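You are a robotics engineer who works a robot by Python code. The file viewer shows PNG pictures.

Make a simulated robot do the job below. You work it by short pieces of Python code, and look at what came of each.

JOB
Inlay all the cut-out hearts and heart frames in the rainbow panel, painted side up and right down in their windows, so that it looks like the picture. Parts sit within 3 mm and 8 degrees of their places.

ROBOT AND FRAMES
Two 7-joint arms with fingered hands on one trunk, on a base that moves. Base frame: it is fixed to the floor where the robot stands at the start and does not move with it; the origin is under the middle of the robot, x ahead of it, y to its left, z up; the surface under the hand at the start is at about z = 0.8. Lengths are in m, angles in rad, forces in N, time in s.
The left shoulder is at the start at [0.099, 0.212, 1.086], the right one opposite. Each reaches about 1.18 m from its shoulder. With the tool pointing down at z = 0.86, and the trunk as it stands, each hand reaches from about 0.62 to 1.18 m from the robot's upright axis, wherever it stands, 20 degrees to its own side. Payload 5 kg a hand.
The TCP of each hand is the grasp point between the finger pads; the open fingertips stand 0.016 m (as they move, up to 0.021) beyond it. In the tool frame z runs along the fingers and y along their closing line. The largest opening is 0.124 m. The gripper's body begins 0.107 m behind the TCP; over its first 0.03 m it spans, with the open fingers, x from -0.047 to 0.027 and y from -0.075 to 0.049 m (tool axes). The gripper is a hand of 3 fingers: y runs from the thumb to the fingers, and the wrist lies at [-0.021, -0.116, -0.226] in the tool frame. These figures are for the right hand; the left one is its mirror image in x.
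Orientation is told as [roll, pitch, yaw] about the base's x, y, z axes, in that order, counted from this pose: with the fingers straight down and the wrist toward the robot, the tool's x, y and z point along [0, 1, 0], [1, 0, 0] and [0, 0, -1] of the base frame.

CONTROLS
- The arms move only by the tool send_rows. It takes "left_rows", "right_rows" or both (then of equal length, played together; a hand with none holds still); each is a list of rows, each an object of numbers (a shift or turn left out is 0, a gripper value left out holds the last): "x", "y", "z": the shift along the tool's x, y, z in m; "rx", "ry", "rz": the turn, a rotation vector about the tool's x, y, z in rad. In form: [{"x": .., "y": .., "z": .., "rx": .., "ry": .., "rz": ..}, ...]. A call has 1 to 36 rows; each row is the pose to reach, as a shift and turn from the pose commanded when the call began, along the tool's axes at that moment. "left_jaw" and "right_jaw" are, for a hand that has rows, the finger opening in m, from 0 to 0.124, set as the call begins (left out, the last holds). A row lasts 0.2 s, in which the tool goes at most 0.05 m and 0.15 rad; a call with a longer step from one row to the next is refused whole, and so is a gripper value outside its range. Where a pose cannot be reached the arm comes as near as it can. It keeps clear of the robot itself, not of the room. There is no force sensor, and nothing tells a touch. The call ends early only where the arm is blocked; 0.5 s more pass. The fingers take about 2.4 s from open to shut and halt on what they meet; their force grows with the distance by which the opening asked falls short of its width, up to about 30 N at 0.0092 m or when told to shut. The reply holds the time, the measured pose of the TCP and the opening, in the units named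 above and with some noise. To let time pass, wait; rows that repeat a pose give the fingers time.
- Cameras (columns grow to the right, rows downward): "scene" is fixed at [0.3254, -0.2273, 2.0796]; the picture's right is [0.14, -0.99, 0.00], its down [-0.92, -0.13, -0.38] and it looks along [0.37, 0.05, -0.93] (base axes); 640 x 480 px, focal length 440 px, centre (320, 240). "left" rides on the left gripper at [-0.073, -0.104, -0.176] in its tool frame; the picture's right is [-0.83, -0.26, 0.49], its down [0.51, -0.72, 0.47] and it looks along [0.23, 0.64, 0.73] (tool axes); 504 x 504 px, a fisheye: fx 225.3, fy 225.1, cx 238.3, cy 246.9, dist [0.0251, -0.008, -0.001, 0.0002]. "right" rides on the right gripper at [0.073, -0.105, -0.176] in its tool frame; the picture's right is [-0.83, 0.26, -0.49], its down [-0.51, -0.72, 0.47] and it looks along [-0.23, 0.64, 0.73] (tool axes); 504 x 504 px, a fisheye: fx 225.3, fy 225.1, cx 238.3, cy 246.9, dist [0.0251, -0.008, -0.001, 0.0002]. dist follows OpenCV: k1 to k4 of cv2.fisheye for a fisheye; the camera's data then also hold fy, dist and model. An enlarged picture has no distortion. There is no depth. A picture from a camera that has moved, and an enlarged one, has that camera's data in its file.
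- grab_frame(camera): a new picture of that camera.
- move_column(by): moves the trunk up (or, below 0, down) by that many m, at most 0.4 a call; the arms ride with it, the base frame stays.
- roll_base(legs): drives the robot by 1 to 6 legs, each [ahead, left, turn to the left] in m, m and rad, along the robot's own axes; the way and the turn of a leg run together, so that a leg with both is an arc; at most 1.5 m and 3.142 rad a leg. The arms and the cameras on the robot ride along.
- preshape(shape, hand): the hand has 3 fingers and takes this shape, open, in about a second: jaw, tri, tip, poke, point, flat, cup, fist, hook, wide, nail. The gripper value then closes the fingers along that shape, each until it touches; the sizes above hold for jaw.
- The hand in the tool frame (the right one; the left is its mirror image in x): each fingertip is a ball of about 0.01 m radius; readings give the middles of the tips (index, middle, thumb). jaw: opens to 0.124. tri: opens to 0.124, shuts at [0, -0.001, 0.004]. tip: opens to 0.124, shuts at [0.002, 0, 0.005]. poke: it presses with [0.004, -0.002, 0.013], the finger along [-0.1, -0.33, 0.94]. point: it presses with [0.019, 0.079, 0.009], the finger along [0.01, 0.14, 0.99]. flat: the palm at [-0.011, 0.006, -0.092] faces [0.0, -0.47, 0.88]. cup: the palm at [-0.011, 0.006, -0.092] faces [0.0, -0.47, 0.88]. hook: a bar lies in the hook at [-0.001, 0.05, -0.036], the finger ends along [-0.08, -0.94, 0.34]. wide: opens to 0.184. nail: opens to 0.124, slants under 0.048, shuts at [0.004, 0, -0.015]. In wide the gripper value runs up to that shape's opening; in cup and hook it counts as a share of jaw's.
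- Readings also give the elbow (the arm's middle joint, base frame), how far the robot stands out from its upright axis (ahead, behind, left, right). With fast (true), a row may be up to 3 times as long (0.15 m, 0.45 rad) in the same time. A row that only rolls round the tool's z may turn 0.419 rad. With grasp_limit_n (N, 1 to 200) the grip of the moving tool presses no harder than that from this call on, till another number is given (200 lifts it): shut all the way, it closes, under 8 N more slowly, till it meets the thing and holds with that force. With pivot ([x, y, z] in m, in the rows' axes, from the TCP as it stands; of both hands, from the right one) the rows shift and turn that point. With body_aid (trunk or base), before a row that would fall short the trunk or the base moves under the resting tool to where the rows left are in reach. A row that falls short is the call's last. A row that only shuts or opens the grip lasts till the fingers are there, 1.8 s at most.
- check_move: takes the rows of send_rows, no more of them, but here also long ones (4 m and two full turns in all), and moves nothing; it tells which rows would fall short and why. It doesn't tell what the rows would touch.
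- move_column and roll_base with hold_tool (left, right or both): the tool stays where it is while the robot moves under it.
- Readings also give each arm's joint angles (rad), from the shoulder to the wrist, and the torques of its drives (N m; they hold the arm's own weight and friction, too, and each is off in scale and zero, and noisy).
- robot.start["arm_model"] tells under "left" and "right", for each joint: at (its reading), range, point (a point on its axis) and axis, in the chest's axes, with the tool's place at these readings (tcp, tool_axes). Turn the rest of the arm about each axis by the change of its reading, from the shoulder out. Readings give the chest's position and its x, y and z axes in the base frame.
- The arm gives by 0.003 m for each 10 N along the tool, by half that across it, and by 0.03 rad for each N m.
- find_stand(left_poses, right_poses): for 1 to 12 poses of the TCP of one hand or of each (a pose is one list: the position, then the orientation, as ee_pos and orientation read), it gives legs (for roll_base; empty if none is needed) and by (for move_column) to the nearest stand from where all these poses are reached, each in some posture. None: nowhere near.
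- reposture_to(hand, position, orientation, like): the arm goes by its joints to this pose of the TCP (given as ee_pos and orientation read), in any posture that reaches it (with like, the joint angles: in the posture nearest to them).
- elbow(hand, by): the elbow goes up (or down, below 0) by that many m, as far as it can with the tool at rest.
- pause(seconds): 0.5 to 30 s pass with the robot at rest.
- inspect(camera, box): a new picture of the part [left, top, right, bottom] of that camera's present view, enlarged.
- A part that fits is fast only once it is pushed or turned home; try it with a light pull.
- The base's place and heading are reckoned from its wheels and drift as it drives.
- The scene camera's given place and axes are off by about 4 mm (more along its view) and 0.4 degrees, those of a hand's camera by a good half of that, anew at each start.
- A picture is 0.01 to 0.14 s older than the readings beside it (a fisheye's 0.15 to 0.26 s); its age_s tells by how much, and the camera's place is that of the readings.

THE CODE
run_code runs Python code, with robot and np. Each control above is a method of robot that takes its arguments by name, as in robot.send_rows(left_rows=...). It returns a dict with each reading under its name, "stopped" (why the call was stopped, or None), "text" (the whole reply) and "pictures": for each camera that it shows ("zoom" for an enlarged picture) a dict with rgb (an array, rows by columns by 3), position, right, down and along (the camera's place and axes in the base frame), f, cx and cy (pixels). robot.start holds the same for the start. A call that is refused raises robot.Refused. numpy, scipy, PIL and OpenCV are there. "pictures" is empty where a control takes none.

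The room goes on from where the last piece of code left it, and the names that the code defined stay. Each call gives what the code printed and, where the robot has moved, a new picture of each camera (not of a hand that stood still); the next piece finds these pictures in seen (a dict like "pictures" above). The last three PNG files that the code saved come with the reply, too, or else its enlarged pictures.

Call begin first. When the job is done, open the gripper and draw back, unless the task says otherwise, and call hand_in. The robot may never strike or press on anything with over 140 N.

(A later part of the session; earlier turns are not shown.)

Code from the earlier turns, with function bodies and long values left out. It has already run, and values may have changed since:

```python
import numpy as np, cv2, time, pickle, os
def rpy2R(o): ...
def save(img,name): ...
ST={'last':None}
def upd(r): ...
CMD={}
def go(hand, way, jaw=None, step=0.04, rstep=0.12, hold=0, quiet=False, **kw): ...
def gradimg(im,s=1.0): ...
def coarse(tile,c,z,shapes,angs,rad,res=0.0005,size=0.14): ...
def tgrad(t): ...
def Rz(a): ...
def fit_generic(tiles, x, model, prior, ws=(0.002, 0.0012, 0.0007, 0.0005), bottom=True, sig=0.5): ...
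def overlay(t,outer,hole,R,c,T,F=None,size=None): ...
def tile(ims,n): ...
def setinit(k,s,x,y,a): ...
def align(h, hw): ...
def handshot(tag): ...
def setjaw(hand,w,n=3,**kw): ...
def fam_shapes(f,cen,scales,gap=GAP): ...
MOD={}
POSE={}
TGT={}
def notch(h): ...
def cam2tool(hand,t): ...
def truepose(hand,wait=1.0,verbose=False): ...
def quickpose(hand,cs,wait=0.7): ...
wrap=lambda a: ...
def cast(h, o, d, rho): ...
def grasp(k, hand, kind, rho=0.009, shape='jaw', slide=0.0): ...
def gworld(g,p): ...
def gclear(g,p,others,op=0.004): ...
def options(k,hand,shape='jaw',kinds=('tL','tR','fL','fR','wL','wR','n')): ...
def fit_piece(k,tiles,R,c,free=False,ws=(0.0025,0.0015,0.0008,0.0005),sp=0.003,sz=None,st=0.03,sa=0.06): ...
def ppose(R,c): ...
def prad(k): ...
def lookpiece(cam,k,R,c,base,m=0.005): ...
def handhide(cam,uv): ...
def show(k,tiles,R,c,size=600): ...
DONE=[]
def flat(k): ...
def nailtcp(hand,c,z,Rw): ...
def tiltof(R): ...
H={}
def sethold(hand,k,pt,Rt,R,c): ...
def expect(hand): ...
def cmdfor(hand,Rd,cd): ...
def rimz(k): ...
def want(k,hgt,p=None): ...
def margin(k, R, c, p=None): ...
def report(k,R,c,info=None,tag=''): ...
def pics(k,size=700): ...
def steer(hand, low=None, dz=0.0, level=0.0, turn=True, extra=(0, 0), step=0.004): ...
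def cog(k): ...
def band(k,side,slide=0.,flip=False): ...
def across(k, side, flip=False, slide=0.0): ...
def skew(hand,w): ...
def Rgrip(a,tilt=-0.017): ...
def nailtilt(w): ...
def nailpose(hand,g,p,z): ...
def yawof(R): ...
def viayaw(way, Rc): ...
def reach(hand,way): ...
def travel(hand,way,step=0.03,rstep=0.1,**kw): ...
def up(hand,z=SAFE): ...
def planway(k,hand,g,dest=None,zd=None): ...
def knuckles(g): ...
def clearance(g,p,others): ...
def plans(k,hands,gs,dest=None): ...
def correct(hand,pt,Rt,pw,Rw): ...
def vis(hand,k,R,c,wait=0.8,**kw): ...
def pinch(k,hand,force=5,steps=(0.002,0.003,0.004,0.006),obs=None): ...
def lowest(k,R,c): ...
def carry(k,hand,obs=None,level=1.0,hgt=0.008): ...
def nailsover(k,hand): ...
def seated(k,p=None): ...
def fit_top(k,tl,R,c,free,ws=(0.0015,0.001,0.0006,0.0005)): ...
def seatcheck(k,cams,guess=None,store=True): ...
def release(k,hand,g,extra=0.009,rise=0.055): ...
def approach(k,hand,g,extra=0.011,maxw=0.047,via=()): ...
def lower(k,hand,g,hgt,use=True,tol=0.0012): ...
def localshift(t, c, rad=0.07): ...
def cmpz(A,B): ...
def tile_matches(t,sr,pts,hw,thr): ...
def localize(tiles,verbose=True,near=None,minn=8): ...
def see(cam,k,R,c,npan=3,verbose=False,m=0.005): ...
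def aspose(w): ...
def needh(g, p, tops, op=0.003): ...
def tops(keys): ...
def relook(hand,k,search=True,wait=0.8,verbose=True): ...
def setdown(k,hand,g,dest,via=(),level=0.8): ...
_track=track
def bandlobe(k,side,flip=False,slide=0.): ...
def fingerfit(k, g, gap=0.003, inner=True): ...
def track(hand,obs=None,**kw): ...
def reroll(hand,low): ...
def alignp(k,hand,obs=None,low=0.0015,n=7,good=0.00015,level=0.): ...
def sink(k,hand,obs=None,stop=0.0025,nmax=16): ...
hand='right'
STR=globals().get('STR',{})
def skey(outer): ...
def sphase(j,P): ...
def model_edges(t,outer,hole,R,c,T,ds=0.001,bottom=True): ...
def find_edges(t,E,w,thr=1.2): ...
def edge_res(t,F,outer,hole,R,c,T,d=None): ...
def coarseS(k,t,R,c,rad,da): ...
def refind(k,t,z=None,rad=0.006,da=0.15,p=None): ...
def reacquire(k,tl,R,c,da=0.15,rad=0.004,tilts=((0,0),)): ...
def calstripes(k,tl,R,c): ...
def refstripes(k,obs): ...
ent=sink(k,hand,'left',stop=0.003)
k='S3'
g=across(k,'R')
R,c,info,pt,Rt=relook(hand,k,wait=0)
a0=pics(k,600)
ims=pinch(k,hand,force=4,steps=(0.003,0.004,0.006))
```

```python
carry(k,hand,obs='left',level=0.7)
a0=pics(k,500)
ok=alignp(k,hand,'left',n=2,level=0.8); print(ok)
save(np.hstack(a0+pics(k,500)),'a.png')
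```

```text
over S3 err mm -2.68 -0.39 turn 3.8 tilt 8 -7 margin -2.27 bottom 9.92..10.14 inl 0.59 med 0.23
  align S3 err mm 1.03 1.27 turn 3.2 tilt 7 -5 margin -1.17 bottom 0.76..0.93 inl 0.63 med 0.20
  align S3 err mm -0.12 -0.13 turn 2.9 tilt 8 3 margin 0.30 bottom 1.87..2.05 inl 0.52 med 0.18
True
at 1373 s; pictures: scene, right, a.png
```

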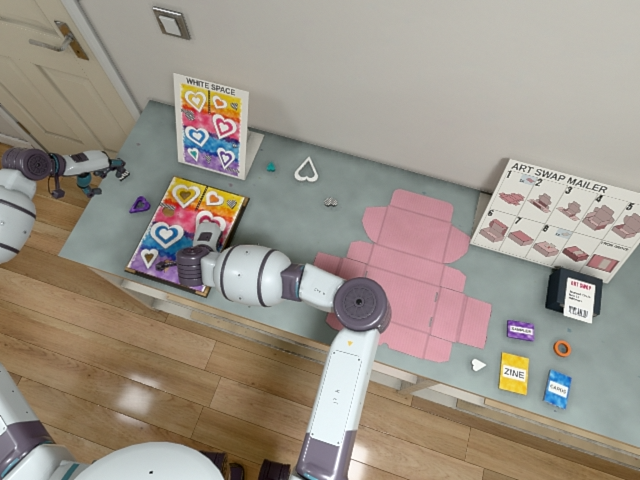

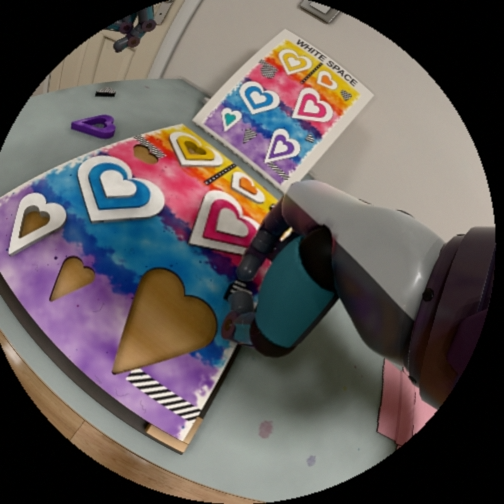

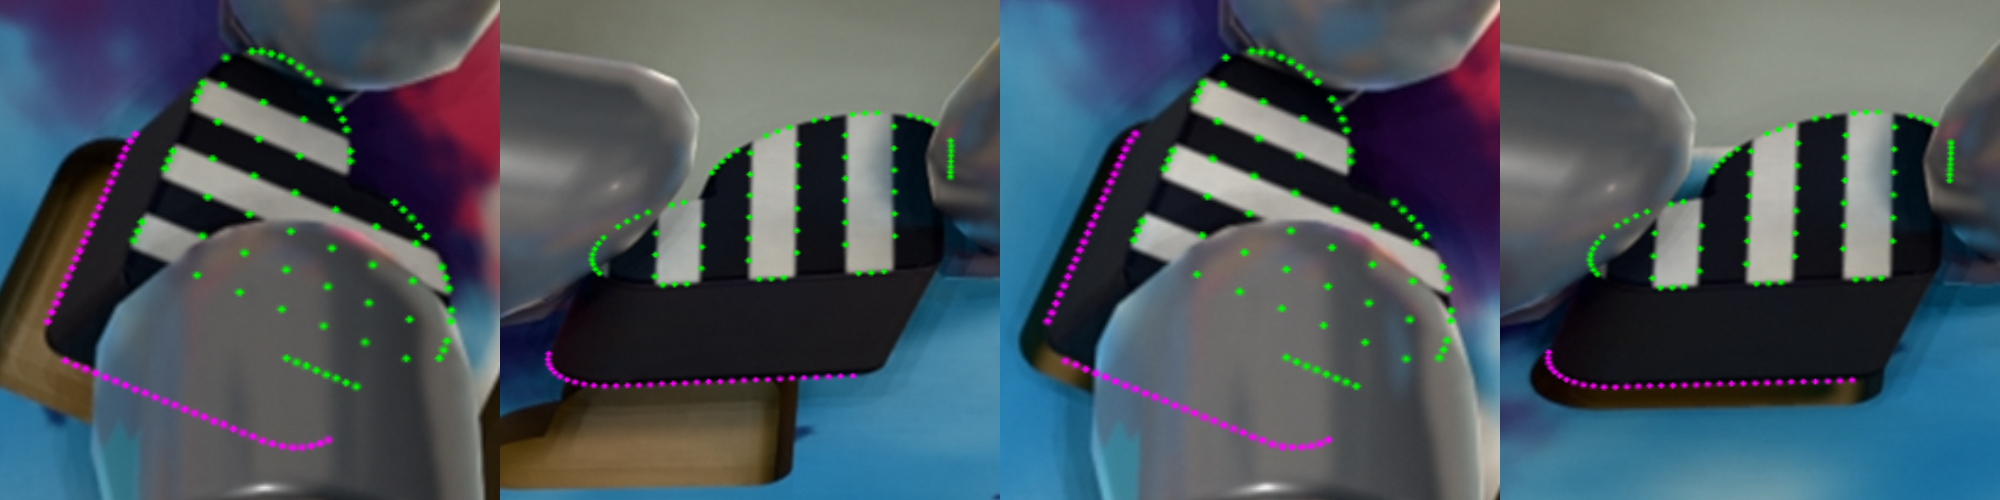

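```python
ent=sink(k,hand,'left',stop=0.003); print(ent)
a0=pics(k,400)
if ent:
    release(k,hand,g,extra=0.003)
    travel('right',[up('right',0.90),(np.array([0.84,0.02,0.90]),rpy2R([0,0,0.3]))]); upd(robot.pause(seconds=1.0))
    print(seatcheck(k,['right','left','scene'])); a0+=pics(k,400)
save(np.hstack(a0),'a.png')
j='S2'
gs=[across(j,s,f) for s in 'LRW' for f in (False,True)]
plans(j,['right','left'],gs)
print([(g_['name'],needh(g_,TGT[j],tops(DONE))) for g_ in gs]); print(TGT[j],POSE[j])
```

```text
down  nails 6.9 push 0.1 S3 err mm -0.27 0.50 turn 14.1 tilt -50 -35 margin -0.08 bottom -1.48..-0.11 inl 0.55 med 0.28
  down  nails 5.9 push 0.1 S3 err mm -0.22 0.49 turn 14.9 tilt -51 -34 margin -0.08 bottom -2.50..-1.12 inl 0.47 med 0.30
  down  nails 3.9 push 0.2 S3 err mm -0.24 0.36 turn 12.4 tilt -48 -12 margin 0.06 bottom -4.16..-3.13 inl 0.42 med 0.23
  down  nails 3.3 push 0.6 S3 err mm -0.52 0.17 turn 5.9 tilt -6 -3 margin -0.06 bottom -4.03..-3.88 inl 0.42 med 0.19
True
  seat S3 err mm -0.52 0.08 turn 4.0 tilt -5 -2 margin -0.06 bottom -4.07..-3.94 inl 0.95 med 0.20
  over the floor -0.07..0.06 mm ['right', 'left', 'scene']
True
S2 right acrossL w 31 cog -7 tip 1 yaw 2.74 -> -0.87 pick 76 V0 place -2 Y0 right hand would fall short: row 2, 3, 4, 5, 6, 7, 9, 10 (row 2: joint 7 at its end (1 is at the shoulder); short by 0.068 m and 0
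S2 right acrossLf w 31 cog -7 tip 1 yaw -0.40 -> 2.28 pick 76 V0 place -1 Y0 right hand would fall short: row 5, 6, 7 (row 5: joint 7 at its end (1 is at the shoulder); short by 0.022 m and 0.105 rad; no cle
S2 right acrossR w 31 cog 9 tip 3 yaw -2.63 -> 0.05 pick 48 V0 place -14 B0 right hand would fall short: row 5, 6, 7, 8 (row 5: joint 6 at its end (1 is at the shoulder); short by 0.051 m and 0.611 rad; ano
S2 right acrossRf w 31 cog 9 tip 3 yaw 0.51 -> -3.09 pick 50 V0 place -12 B0 right hand would fall short: row 7, 8, 9 (row 7: joint 2 at its end (1 is at the shoulder); short by 0.099 m and 0.646 rad; no cle
S2 right acrossW w 42 cog 1 tip 28 yaw 1.63 -> -1.98 pick 73 V0 place 22 B0 right hand would fall short: row 2, 3, 4, 5, 8, 9 (row 2: joint 7 at its end (1 is at the shoulder); short by 0.157 m and 0.838 ra
S2 right acrossWf w 42 cog 1 tip 28 yaw -1.52 -> 1.17 pick 72 V0 place 21 B0 right hand would fall short: row 7, 8 (row 7: joint 7 at its end (1 is at the shoulder); short by 0.037 m and 0.209 rad; another p
S2 left acrossL w 31 cog -7 tip 1 yaw 2.74 -> -0.87 pick 76 V0 place -2 Y0 left hand would fall short: row 4, 5, 6, 7, 8, 9, 10, 11, 12 (row 4: the arm would meet the other arm; short by 0.092 m and 0.454 
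S2 left acrossLf w 31 cog -7 tip 1 yaw -0.40 -> 2.28 pick 76 V0 place -1 Y0 left hand would fall short: row 2, 3, 4, 5, 6, 7 (row 2: the arm would meet the other arm; short by 0.094 m and 0.035 rad; another
S2 left acrossR w 31 cog 9 tip 3 yaw -2.63 -> 0.05 pick 48 V0 place -14 B0 left hand would fall short: row 3, 4, 5, 6 (row 3: the arm is stretched; short by 0.246 m and 0.698 rad; another posture of the ar
S2 left acrossRf w 31 cog 9 tip 3 yaw 0.51 -> -3.09 pick 50 V0 place -12 B0 left hand would fall short: row 2, 3, 4, 5 (row 2: the arm would meet the other arm; short by 0.201 m and 0.349 rad; another postu
S2 left acrossW w 42 cog 1 tip 28 yaw 1.63 -> -1.98 pick 73 V0 place 22 B0 left hand would fall short: row 3, 4, 5, 6, 7, 8 (row 3: the arm would meet the other arm; short by 0.23 m and 0.785 rad; another 
S2 left acrossWf w 42 cog 1 tip 28 yaw -1.52 -> 1.17 pick 72 V0 place 21 B0 left hand would fall short: row 2, 3, 4, 5 (row 2: the arm would meet the other arm; short by 0.06 m and 0.087 rad; another postur
[('acrossL', (np.float64(0.00040000000000001753), 'Y1')), ('acrossLf', (np.float64(0.00040000000000001753), 'Y1')), ('acrossR', (np.float64(0.0012000000000000144), 'B0')), ('acrossRf', (np.float64(0.0012000000000000144), 'B0')), ('acrossW', (0.0, None)), ('acrossWf', (0.0, None))]
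[ 0.8702  0.3363 -0.2906] [ 0.9861 -0.1706 -2.9711]
at 1386 s; pictures: scene, right, a.png
```

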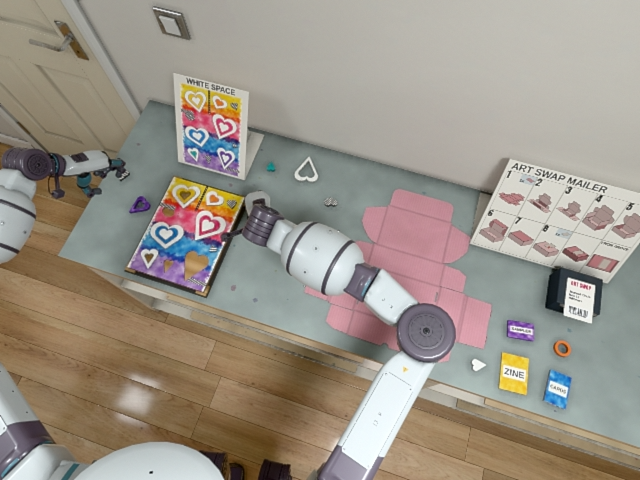

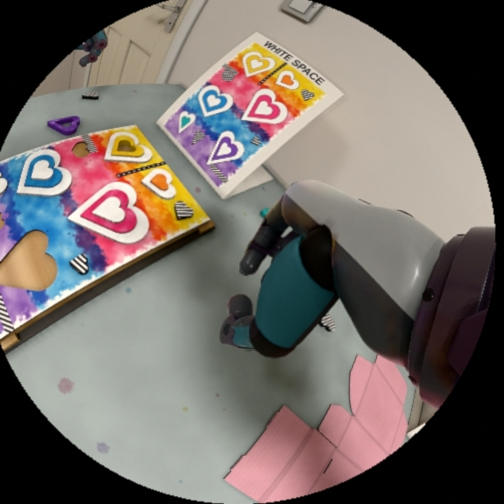

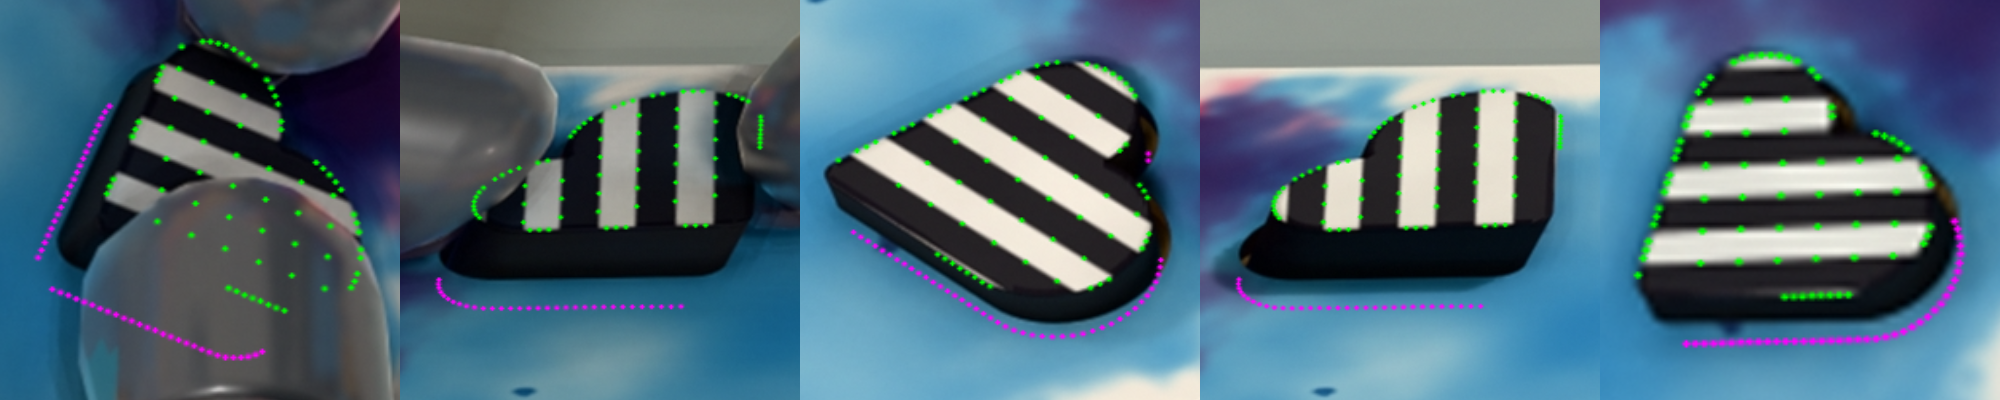

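```python
k='S2';hand='right';g=across(k,'W',True)
dest=np.array([0.79,0.04,-1.75])
plans(k,['right'],[g],dest=dest)
info=approach(k,hand,g,extra=0.006,maxw=0.048)
R,c,_=ST['fit']; calstripes(k,ST['tl'],R,c); ST['fit']=fit_piece(k,ST['tl'],R,c); print(ST['fit'][2]['inl'],ST['fit'][2]['med'],MOD[k]['T'])
save(np.hstack(pics(k,800)),'a.png')
```

```text
S2 right acrossWf w 42 cog 1 tip 28 yaw -1.52 -> -0.29 pick 72 V0 place 21 B0 OK
  height fix 0.76
  seen S2 [ 0.9872 -0.1717 -2.9682] moved [ 1.1508 -1.0593  2.8994] inl 0.52 med 0.35 loc None
  stripes S2 [0.7281 5.4331 0.8402 0.5027] n 87 med mm 0.0045762452316332365
0.820627802690583 0.07252798071845676 0.0099
at 1393 s; pictures: scene, right, a.png
```

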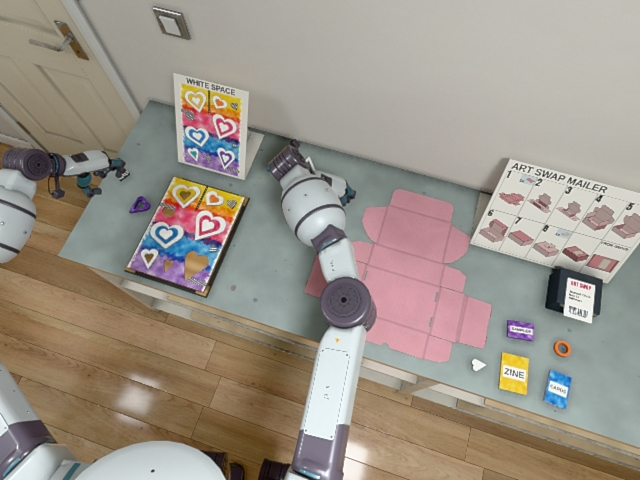

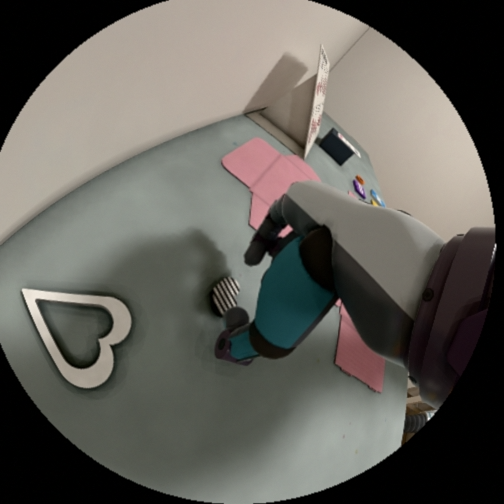

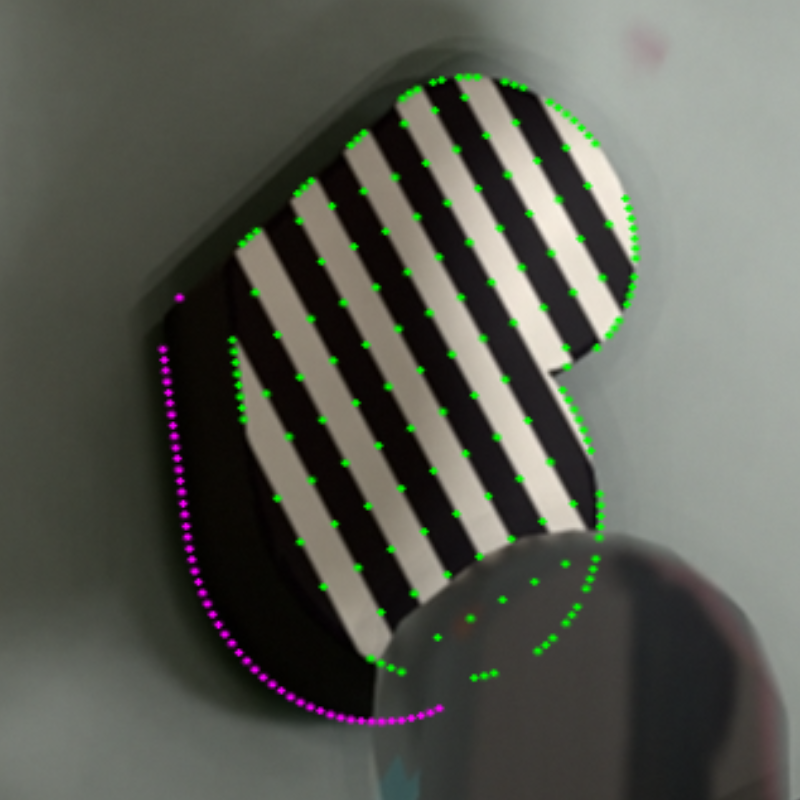

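```python
lower(k,hand,g,0.0055,tol=0.0009)
a0=pics(k,500)
ims=pinch(k,hand,force=4,steps=(0.003,0.003))
for i in range(3):
    R,c,info=track(hand,wait=2.0); pt,Rt=ST['pt']; print(ppose(R,c),(Rt.T@R[:,2])[:2],H[hand]['c']*1000,info['inl'])
save(np.hstack(a0+ims+pics(k,600)[:0]) if False else np.hstack([cv2.resize(i_,(500,500)) for i_ in a0+ims+pics(k,500)]),'a.png')
```

```text
at 16.9 nails off [ 0.0525  0.6641 -0.7938] part moved [1.0403 0.8286 2.6018] inl 0.81 grip 0.0484
  at 5.5 nails off [-0.6861 -0.4504  1.3519] part moved [-0.607  -1.1587  2.333 ] inl 0.80 grip 0.0484
  at 5.5 nails off [ 0.9491 -0.2979  0.0953] part moved [-0.6682 -0.5669  1.5464] inl 0.81 grip 0.0484
  height fix 0.74
  seen S2 [ 0.9871 -0.1721 -2.9171] moved [-0.1201 -0.4427 50.8299] inl 0.68 med 0.12 loc None
  grip 0.0333 [[0.0042, 0.0263, -0.0141], [-0.0125, -0.0032, -0.0655], [0.0033, -0.0294, -0.0158]]
  lift: nails 8.4 bottom -0.4..0.9 tilt(tool x,y) [0.002 0.049] in hand [ 4.9  0.4 -7.3] inl 0.68 grip 0.0327
  lift: nails 10.9 bottom 2.0..3.2 tilt(tool x,y) [0.004 0.047] in hand [ 4.8  0.5 -7. ] inl 0.68 grip 0.0327
[ 0.9879 -0.173  -2.909 ] [0.0033 0.0471] [ 4.7363  0.766  -6.7108] 0.68
[ 0.988 -0.172 -2.905] [0.0049 0.0212] [ 4.9103 -0.2698 -7.2076] 0.6711111111111111
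[ 0.988  -0.1718 -2.9049] [0.0055 0.0208] [ 4.9275 -0.3811 -7.3681] 0.6933333333333334
at 1408 s; pictures: scene, right, a.png
```

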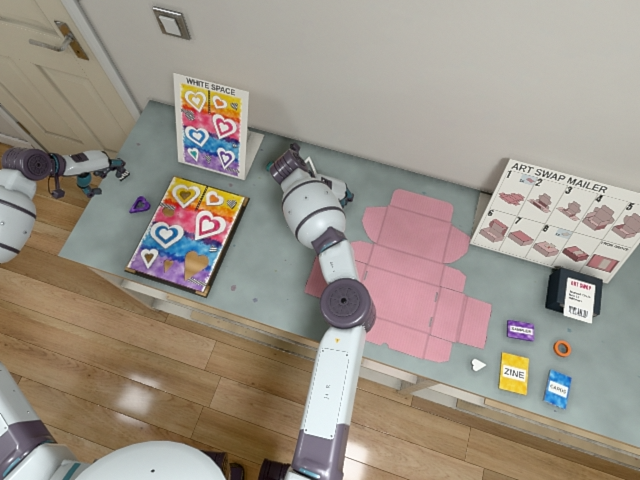

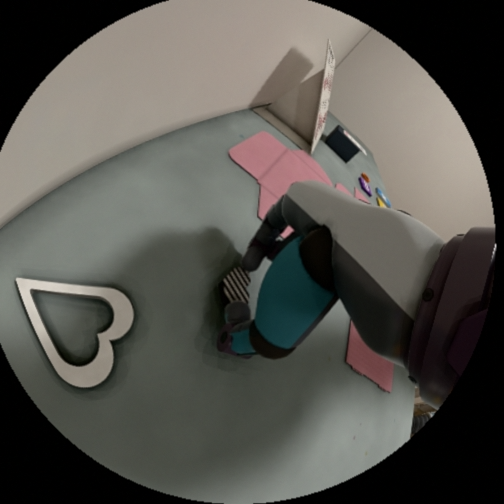

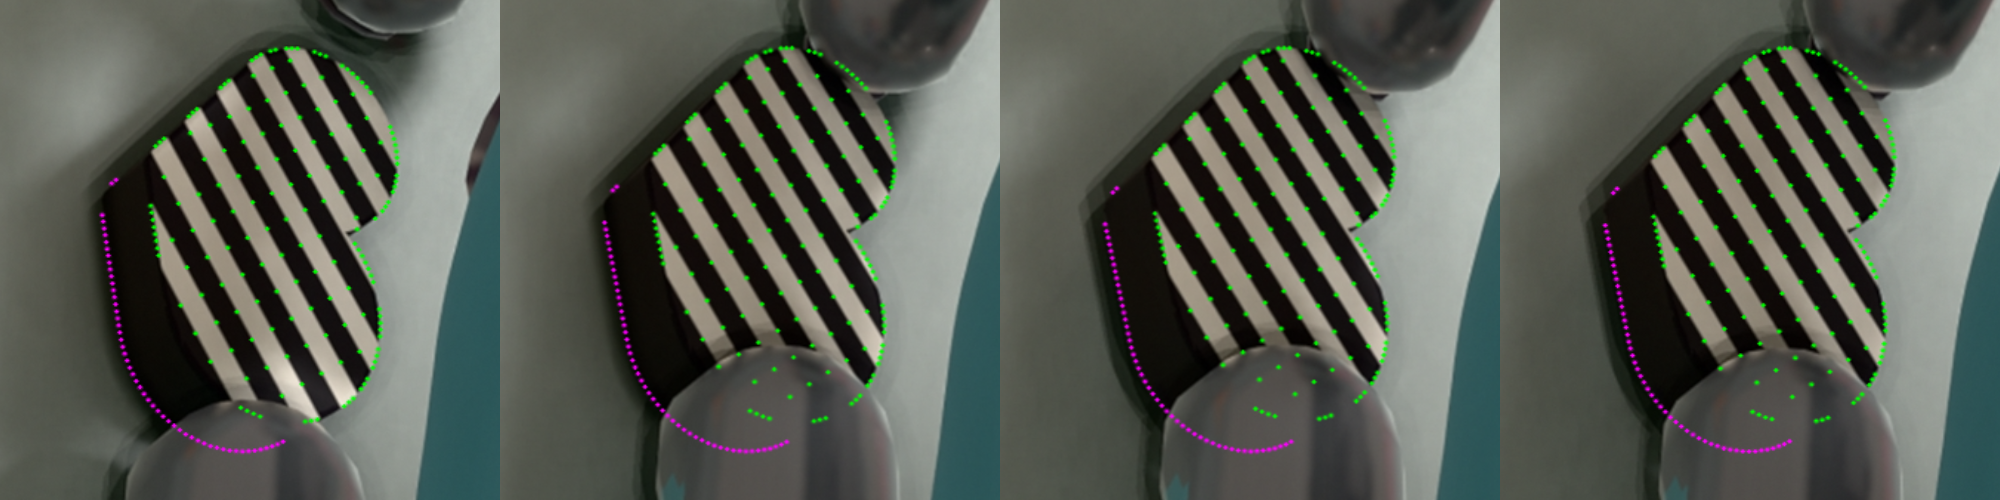

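```python
pc,Rc=CMD[hand]; go(hand,[(pc+[0,0,0.01],Rc)],step=0.005,quiet=True)
info=setdown(k,hand,g,dest)
a0=pics(k,600)
travel('right',[up('right',0.93),(np.array([0.84,-0.30,0.93]),rpy2R([0,0,0.3]))])
plans(k,['left'],[across(k,'W',True),across(k,'W')])
save(np.hstack(a0),'a.png')
```

```text
over spot: bottom 6.9..7.2 nails 15.1 inl 0.79
  seen S2 [ 0.7876  0.0417 -1.7505] moved [-1.0726  1.1445  2.9078] inl 0.86 med 0.12 loc (86, array([-1.4, -0.2,  0.7]))
S2 left acrossWf w 42 cog 1 tip 28 yaw -0.29 -> 1.17 pick 224 V0 place 21 B0 OK
S2 left acrossW w 42 cog 1 tip 28 yaw 2.85 -> -1.98 pick 222 V0 place 22 B0 OK
at 1424 s; pictures: scene, right, a.png
```

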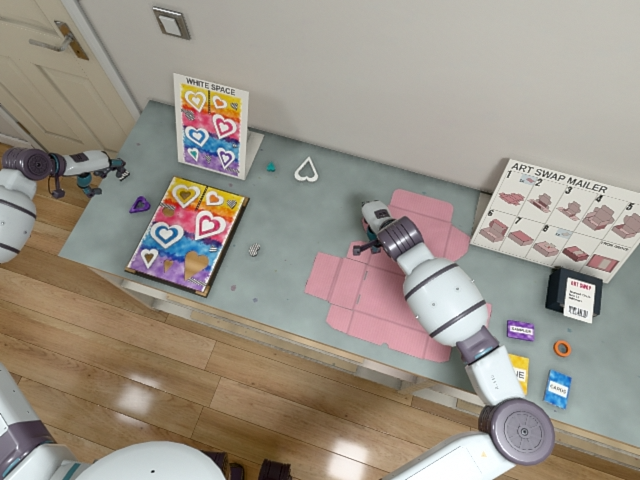

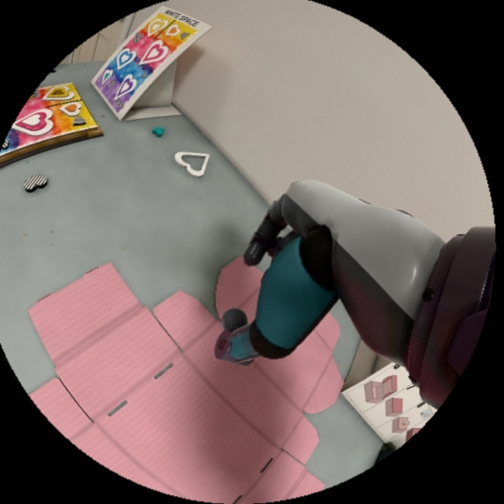

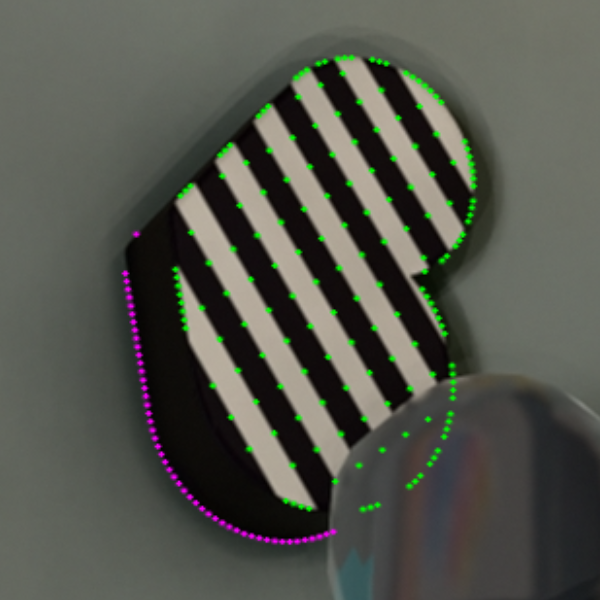

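```python
hand='left'; ST['goodinl']={}
info=approach(k,hand,g,extra=0.006,maxw=0.048)
lower(k,hand,g,0.0055,tol=0.0009)
a0=pics(k,600)
ims=pinch(k,hand,force=4,steps=(0.003,0.004,0.006))
save(np.hstack(a0+ims),'a.png')
```

```text
seen S2 [ 0.7877  0.0419 -1.7517] moved [ 0.0932  0.1643 -1.2178] inl 0.73 med 0.39 loc (43, array([ 0.5, -0.3,  0.9]))
  at 16.9 nails off [0.6157 0.3659 0.2704] part moved [-0.1519 -0.0171  0.1418] inl 0.75 grip 0.0478
  at 5.5 nails off [-1.7479 -0.3486  0.4749] part moved [-0.0621  0.0099  0.1103] inl 0.84 grip 0.0478
  at 5.5 nails off [ 0.2233 -0.2019  0.5699] part moved [-0.1085 -0.1432  1.0434] inl 0.77 grip 0.0478
  seen S2 [ 0.7882  0.0416 -1.7681] moved [  0.4703  -0.3002 -16.4145] inl 0.69 med 0.34 loc (33, array([-0. ,  0.4,  1.3]))
  grip 0.0341 [[-0.0037, 0.0271, -0.015], [0.0131, -0.0044, -0.0663], [-0.0031, -0.0287, -0.0161]]
  lift: nails 8.8 bottom 0.1..0.9 tilt(tool x,y) [-0.021  0.012] in hand [-1.9 -0.1 -7.2] inl 0.75 grip 0.0343
  lift: nails 12.9 bottom 4.3..5.0 tilt(tool x,y) [-0.021  0.012] in hand [-1.9 -0.2 -7.2] inl 0.75 grip 0.0343
  lift: nails 18.4 bottom 9.7..10.5 tilt(tool x,y) [-0.022  0.011] in hand [-1.9 -0.1 -7.1] inl 0.73 grip 0.0343
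at 1442 s; pictures: scene, left, a.png
```

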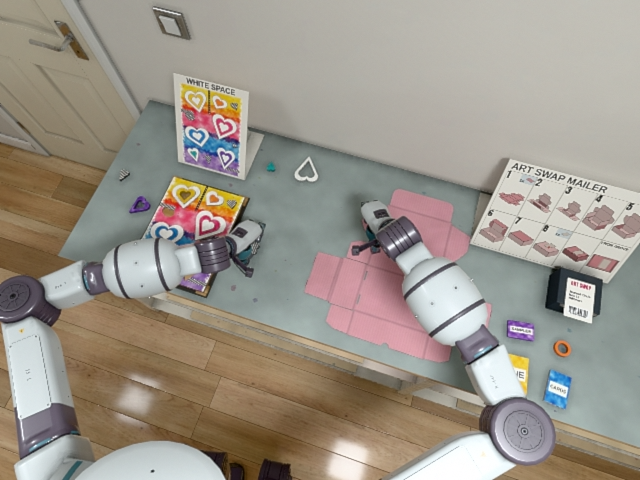

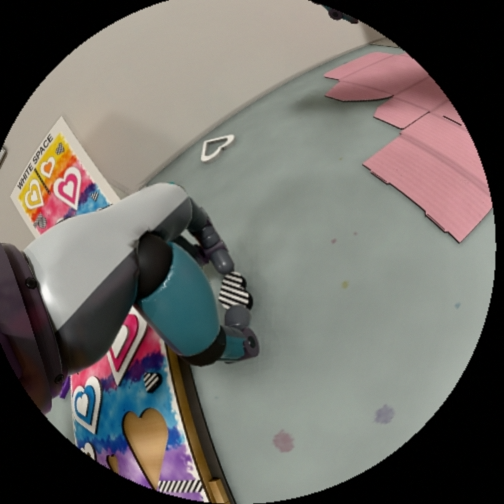

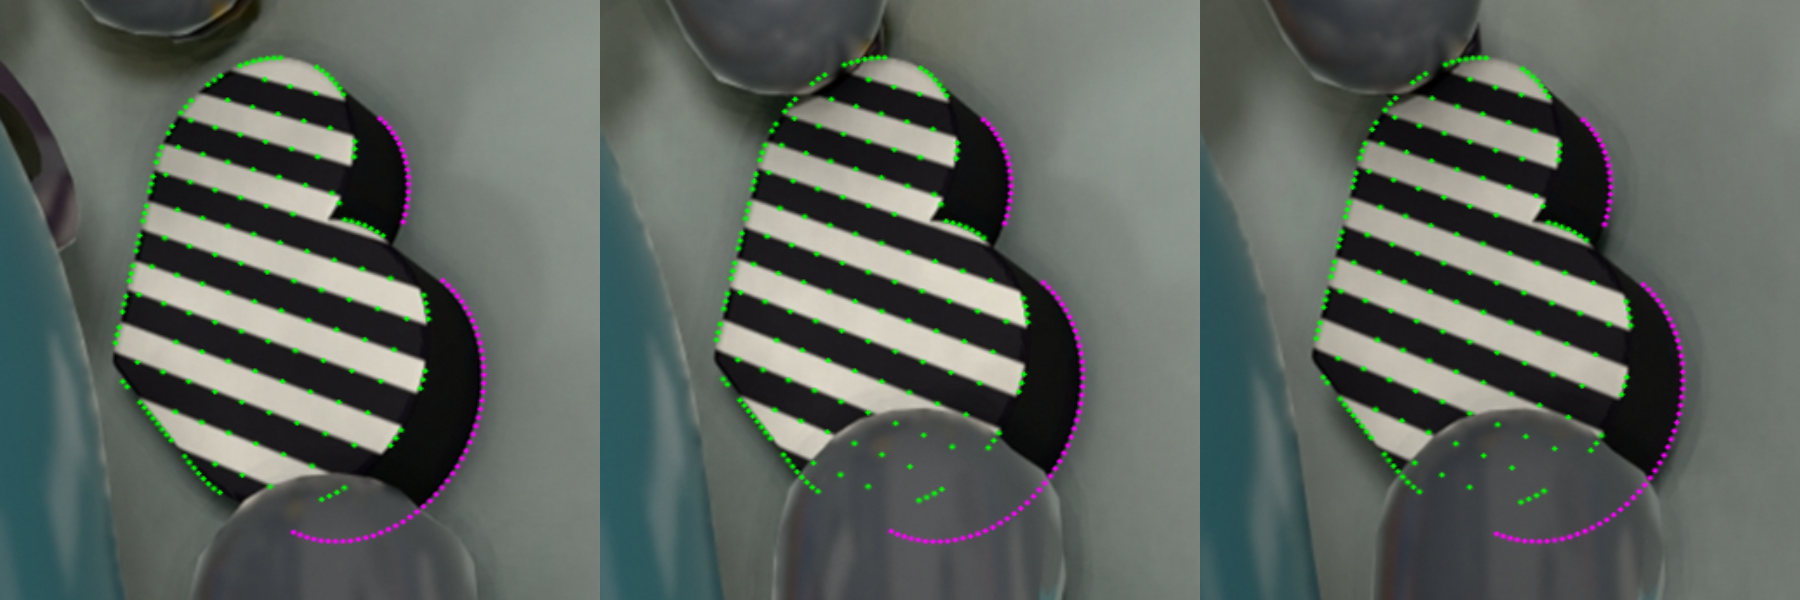

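```python
carry(k,hand,obs=None,level=0.7)
save(np.hstack(pics(k,700)),'a.png'); print(ST['last']['left_elbow'] if 'left_elbow' in ST['last'] else ST['last'].keys())
```

```text
over S2 err mm -1.11 -0.24 turn -1.3 tilt 37 -24 margin -0.67 bottom 6.61..7.92 inl 0.66 med 0.21
[0.4633, 0.5142, 1.0769]
at 1449 s; pictures: scene, left, a.png
```

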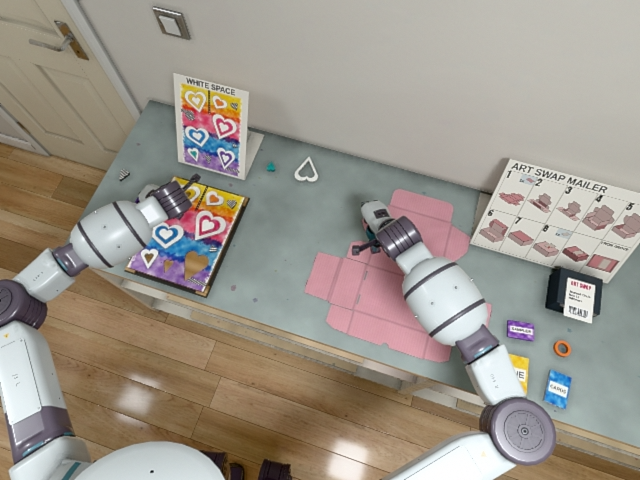

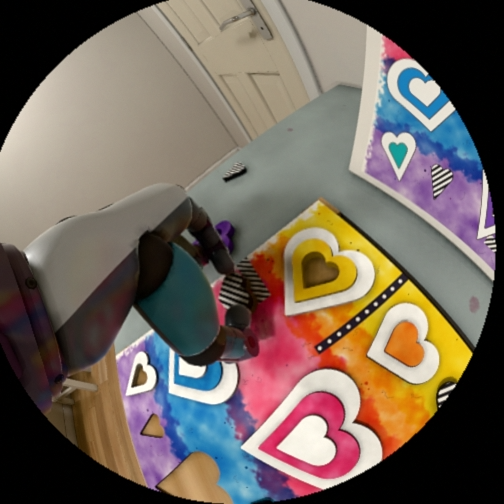

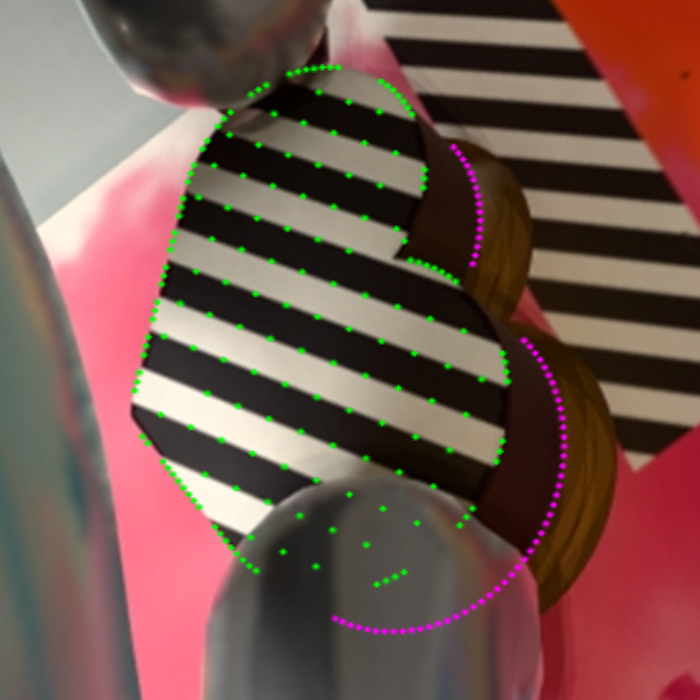

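```python
travel('right',[(np.array([0.72,-0.05,0.91]),rpy2R([0,0,0.2])),(np.array([0.70,0.08,0.90]),rpy2R([0,0,0.2]))])
R,c,info=track(hand,'right',wait=1.2); report(k,R,c,info,'two views'); a0=pics(k,500)
def restripe(k,n=3):
    R,c,info=ST['fit']; tl=ST['tl']; keep=STR[k].copy()
    # outline alone, then stripes anew
    fe=globals()['find_edges']
    def fe2(t,E,w,thr=1.2):
        if E.shape[1]>7:
            s=E[:,4]!=2; F,ok=fe(t,E[s],w,thr); o=np.zeros(len(E),bool); o[s]=ok; return F,o
        return fe(t,E,w,thr)
    globals()['find_edges']=fe2
    try: R,c,info=fit_piece(k,tl,R,c,free=True,ws=(0.0006,0.0005,0.0005))
    finally: globals()['find_edges']=fe
    report(k,R,c,info,'  outline only'); refstripes(k,[(tl,R,c)])
    ST['fit']=fit_piece(k,tl,R,c,free=True,ws=(0.0006,0.0005)); report(k,*ST['fit'],'  both')
print(STR[k]); restripe(k)
save(np.hstack(a0+pics(k,500)),'a.png')
```

```text
two views S2 err mm -0.80 -0.83 turn -1.1 tilt 37 -23 margin -0.68 bottom 7.47..8.77 inl 0.36 med 0.24
[0.7281 0.0054 0.0008 0.5027]
  outline only S2 err mm -0.72 -0.94 turn -4.1 tilt 32 -24 margin -0.73 bottom 7.66..8.88 inl 0.20 med 0.50
  stripes S2 [0.7323 5.426  0.8772 0.4941] n 83 med mm 0.006729796658890355
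  both S2 err mm -0.70 -1.03 turn -4.1 tilt 31 -23 margin -0.79 bottom 7.77..8.97 inl 0.37 med 0.20
at 1454 s; pictures: scene, right, a.png
```

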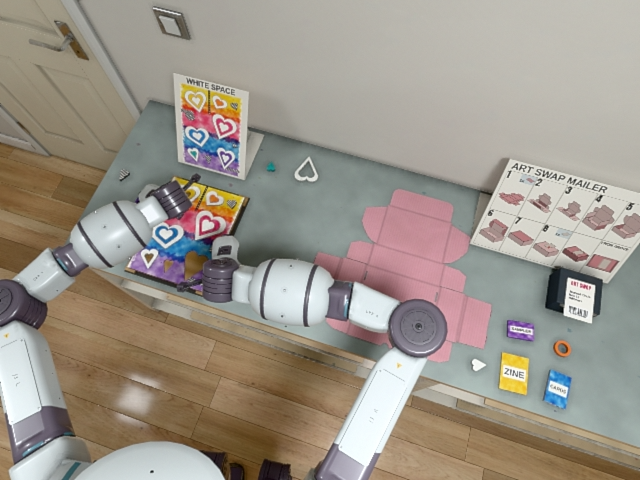

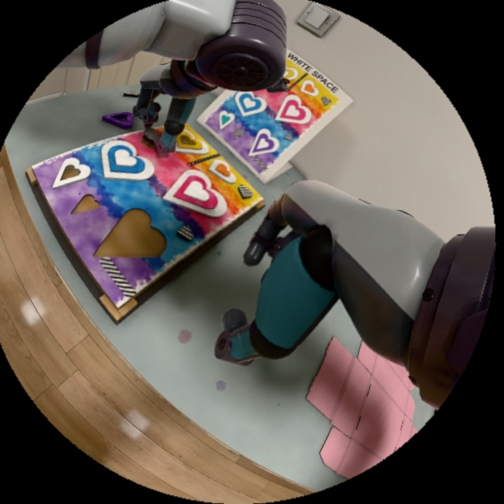

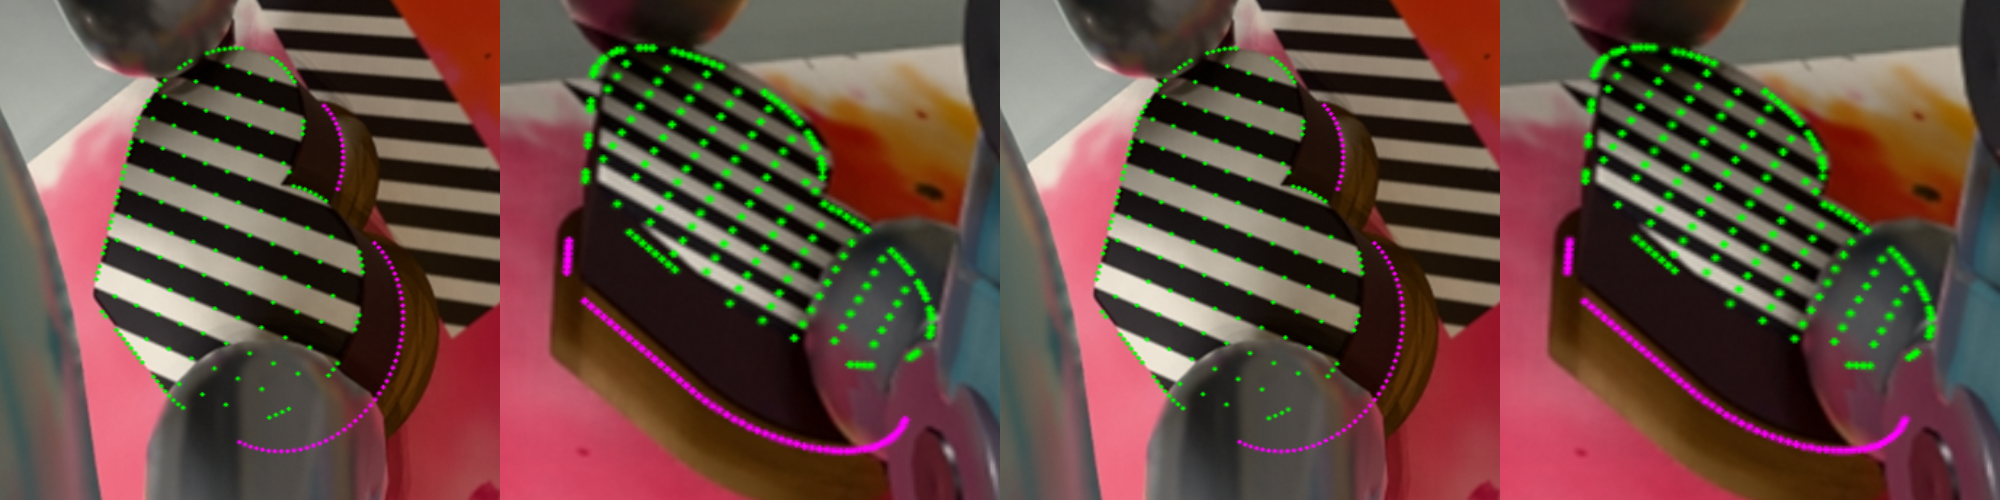

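```python
src=r'''
def depthsearch(k,tl,R,c,rng=0.006):
    d=c-tl[0]['position']; d/=np.linalg.norm(d); best=None
    for s in np.arange(-rng,rng+1e-6,0.001):
        r_=fit_piece(k,tl,R,c+s*d,free=True,st=0.05,sz=0.002,ws=(0.0007,0.0005))
        if best is None or r_[2]['inl']>best[2]['inl']: best=r_
    return fit_piece(k,tl,best[0],best[1],free=True,st=0.05,sz=0.002,ws=(0.0006,0.0005))
_track1=globals().get('_track1') or _track
def _track(hand,obs=None,**kw):
    R,c,info=_track1(hand,obs,**kw); k=H[hand]['k']; tl=ST['tl']
    if len(tl)>1 and ST.get('locked')!=(k,hand,obs):
        r_=depthsearch(k,tl,R,c); ST['locked']=(k,hand,obs)
        if r_[2]['inl']>info['inl']:
            print('  depth search: inl %.2f -> %.2f, moved'%(info['inl'],r_[2]['inl']),(r_[1]-c)*1000); R,c,info=r_; sethold(hand,k,*ST['pt'],R,c); ST['fit']=r_
    return R,c,info
'''
open('lib27.py','w').write(src); exec(src)
STR[k]=np.array([0.7281,0.0054331,0.0008402,0.5027])
R,c,info=track(hand,'right',wait=0); report(k,R,c,info,'two views'); a0=pics(k,500)
restripe(k); sethold(hand,k,*ST['pt'],*ST['fit'][:2])
save(np.hstack(a0+pics(k,500)),'a.png')
```

```text
depth search: inl 0.37 -> 0.60, moved [ 0.1541 -0.6145  0.8479]
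two views S2 err mm -0.63 -1.86 turn 0.2 tilt 42 -11 margin -1.49 bottom 8.78..10.03 inl 0.60 med 0.27
  outline only S2 err mm -0.62 -1.92 turn 3.5 tilt 38 -9 margin -1.55 bottom 8.86..9.99 inl 0.31 med 0.32
  stripes S2 [0.7205 5.4031 0.8743 0.5057] n 158 med mm 0.03872914209459427
  both S2 err mm -0.63 -1.92 turn 4.4 tilt 39 -10 margin -1.54 bottom 8.85..10.00 inl 0.63 med 0.25
at 1454 s; pictures: a.png
```

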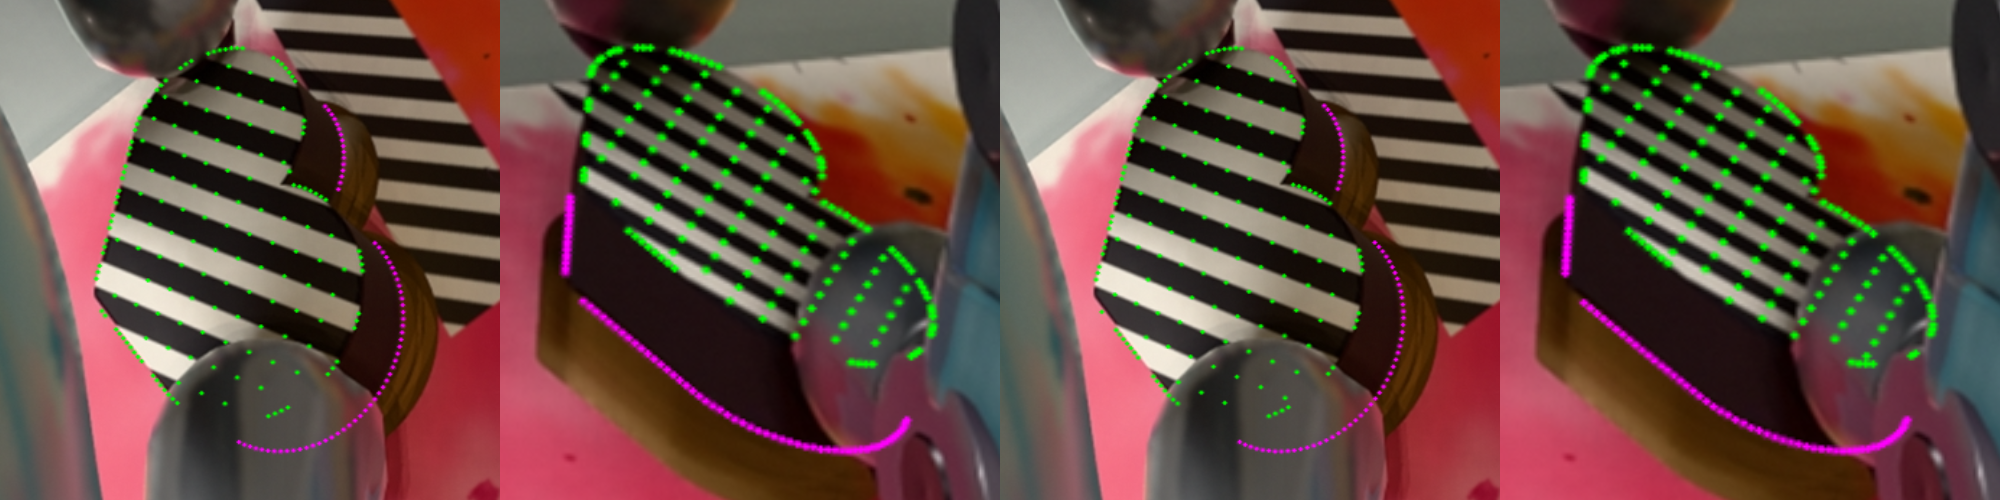

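```python
ST['goodinl']={}
ok=alignp(k,hand,'right',n=4,level=0.9,good=0.00005); print(ok)
save(np.hstack(pics(k,700)),'a.png')
```

```text
align S2 err mm -0.34 0.07 turn 3.1 tilt 4 1 margin 0.13 bottom 1.75..1.88 inl 0.64 med 0.25
True
at 1456 s; pictures: scene, left, a.png
```

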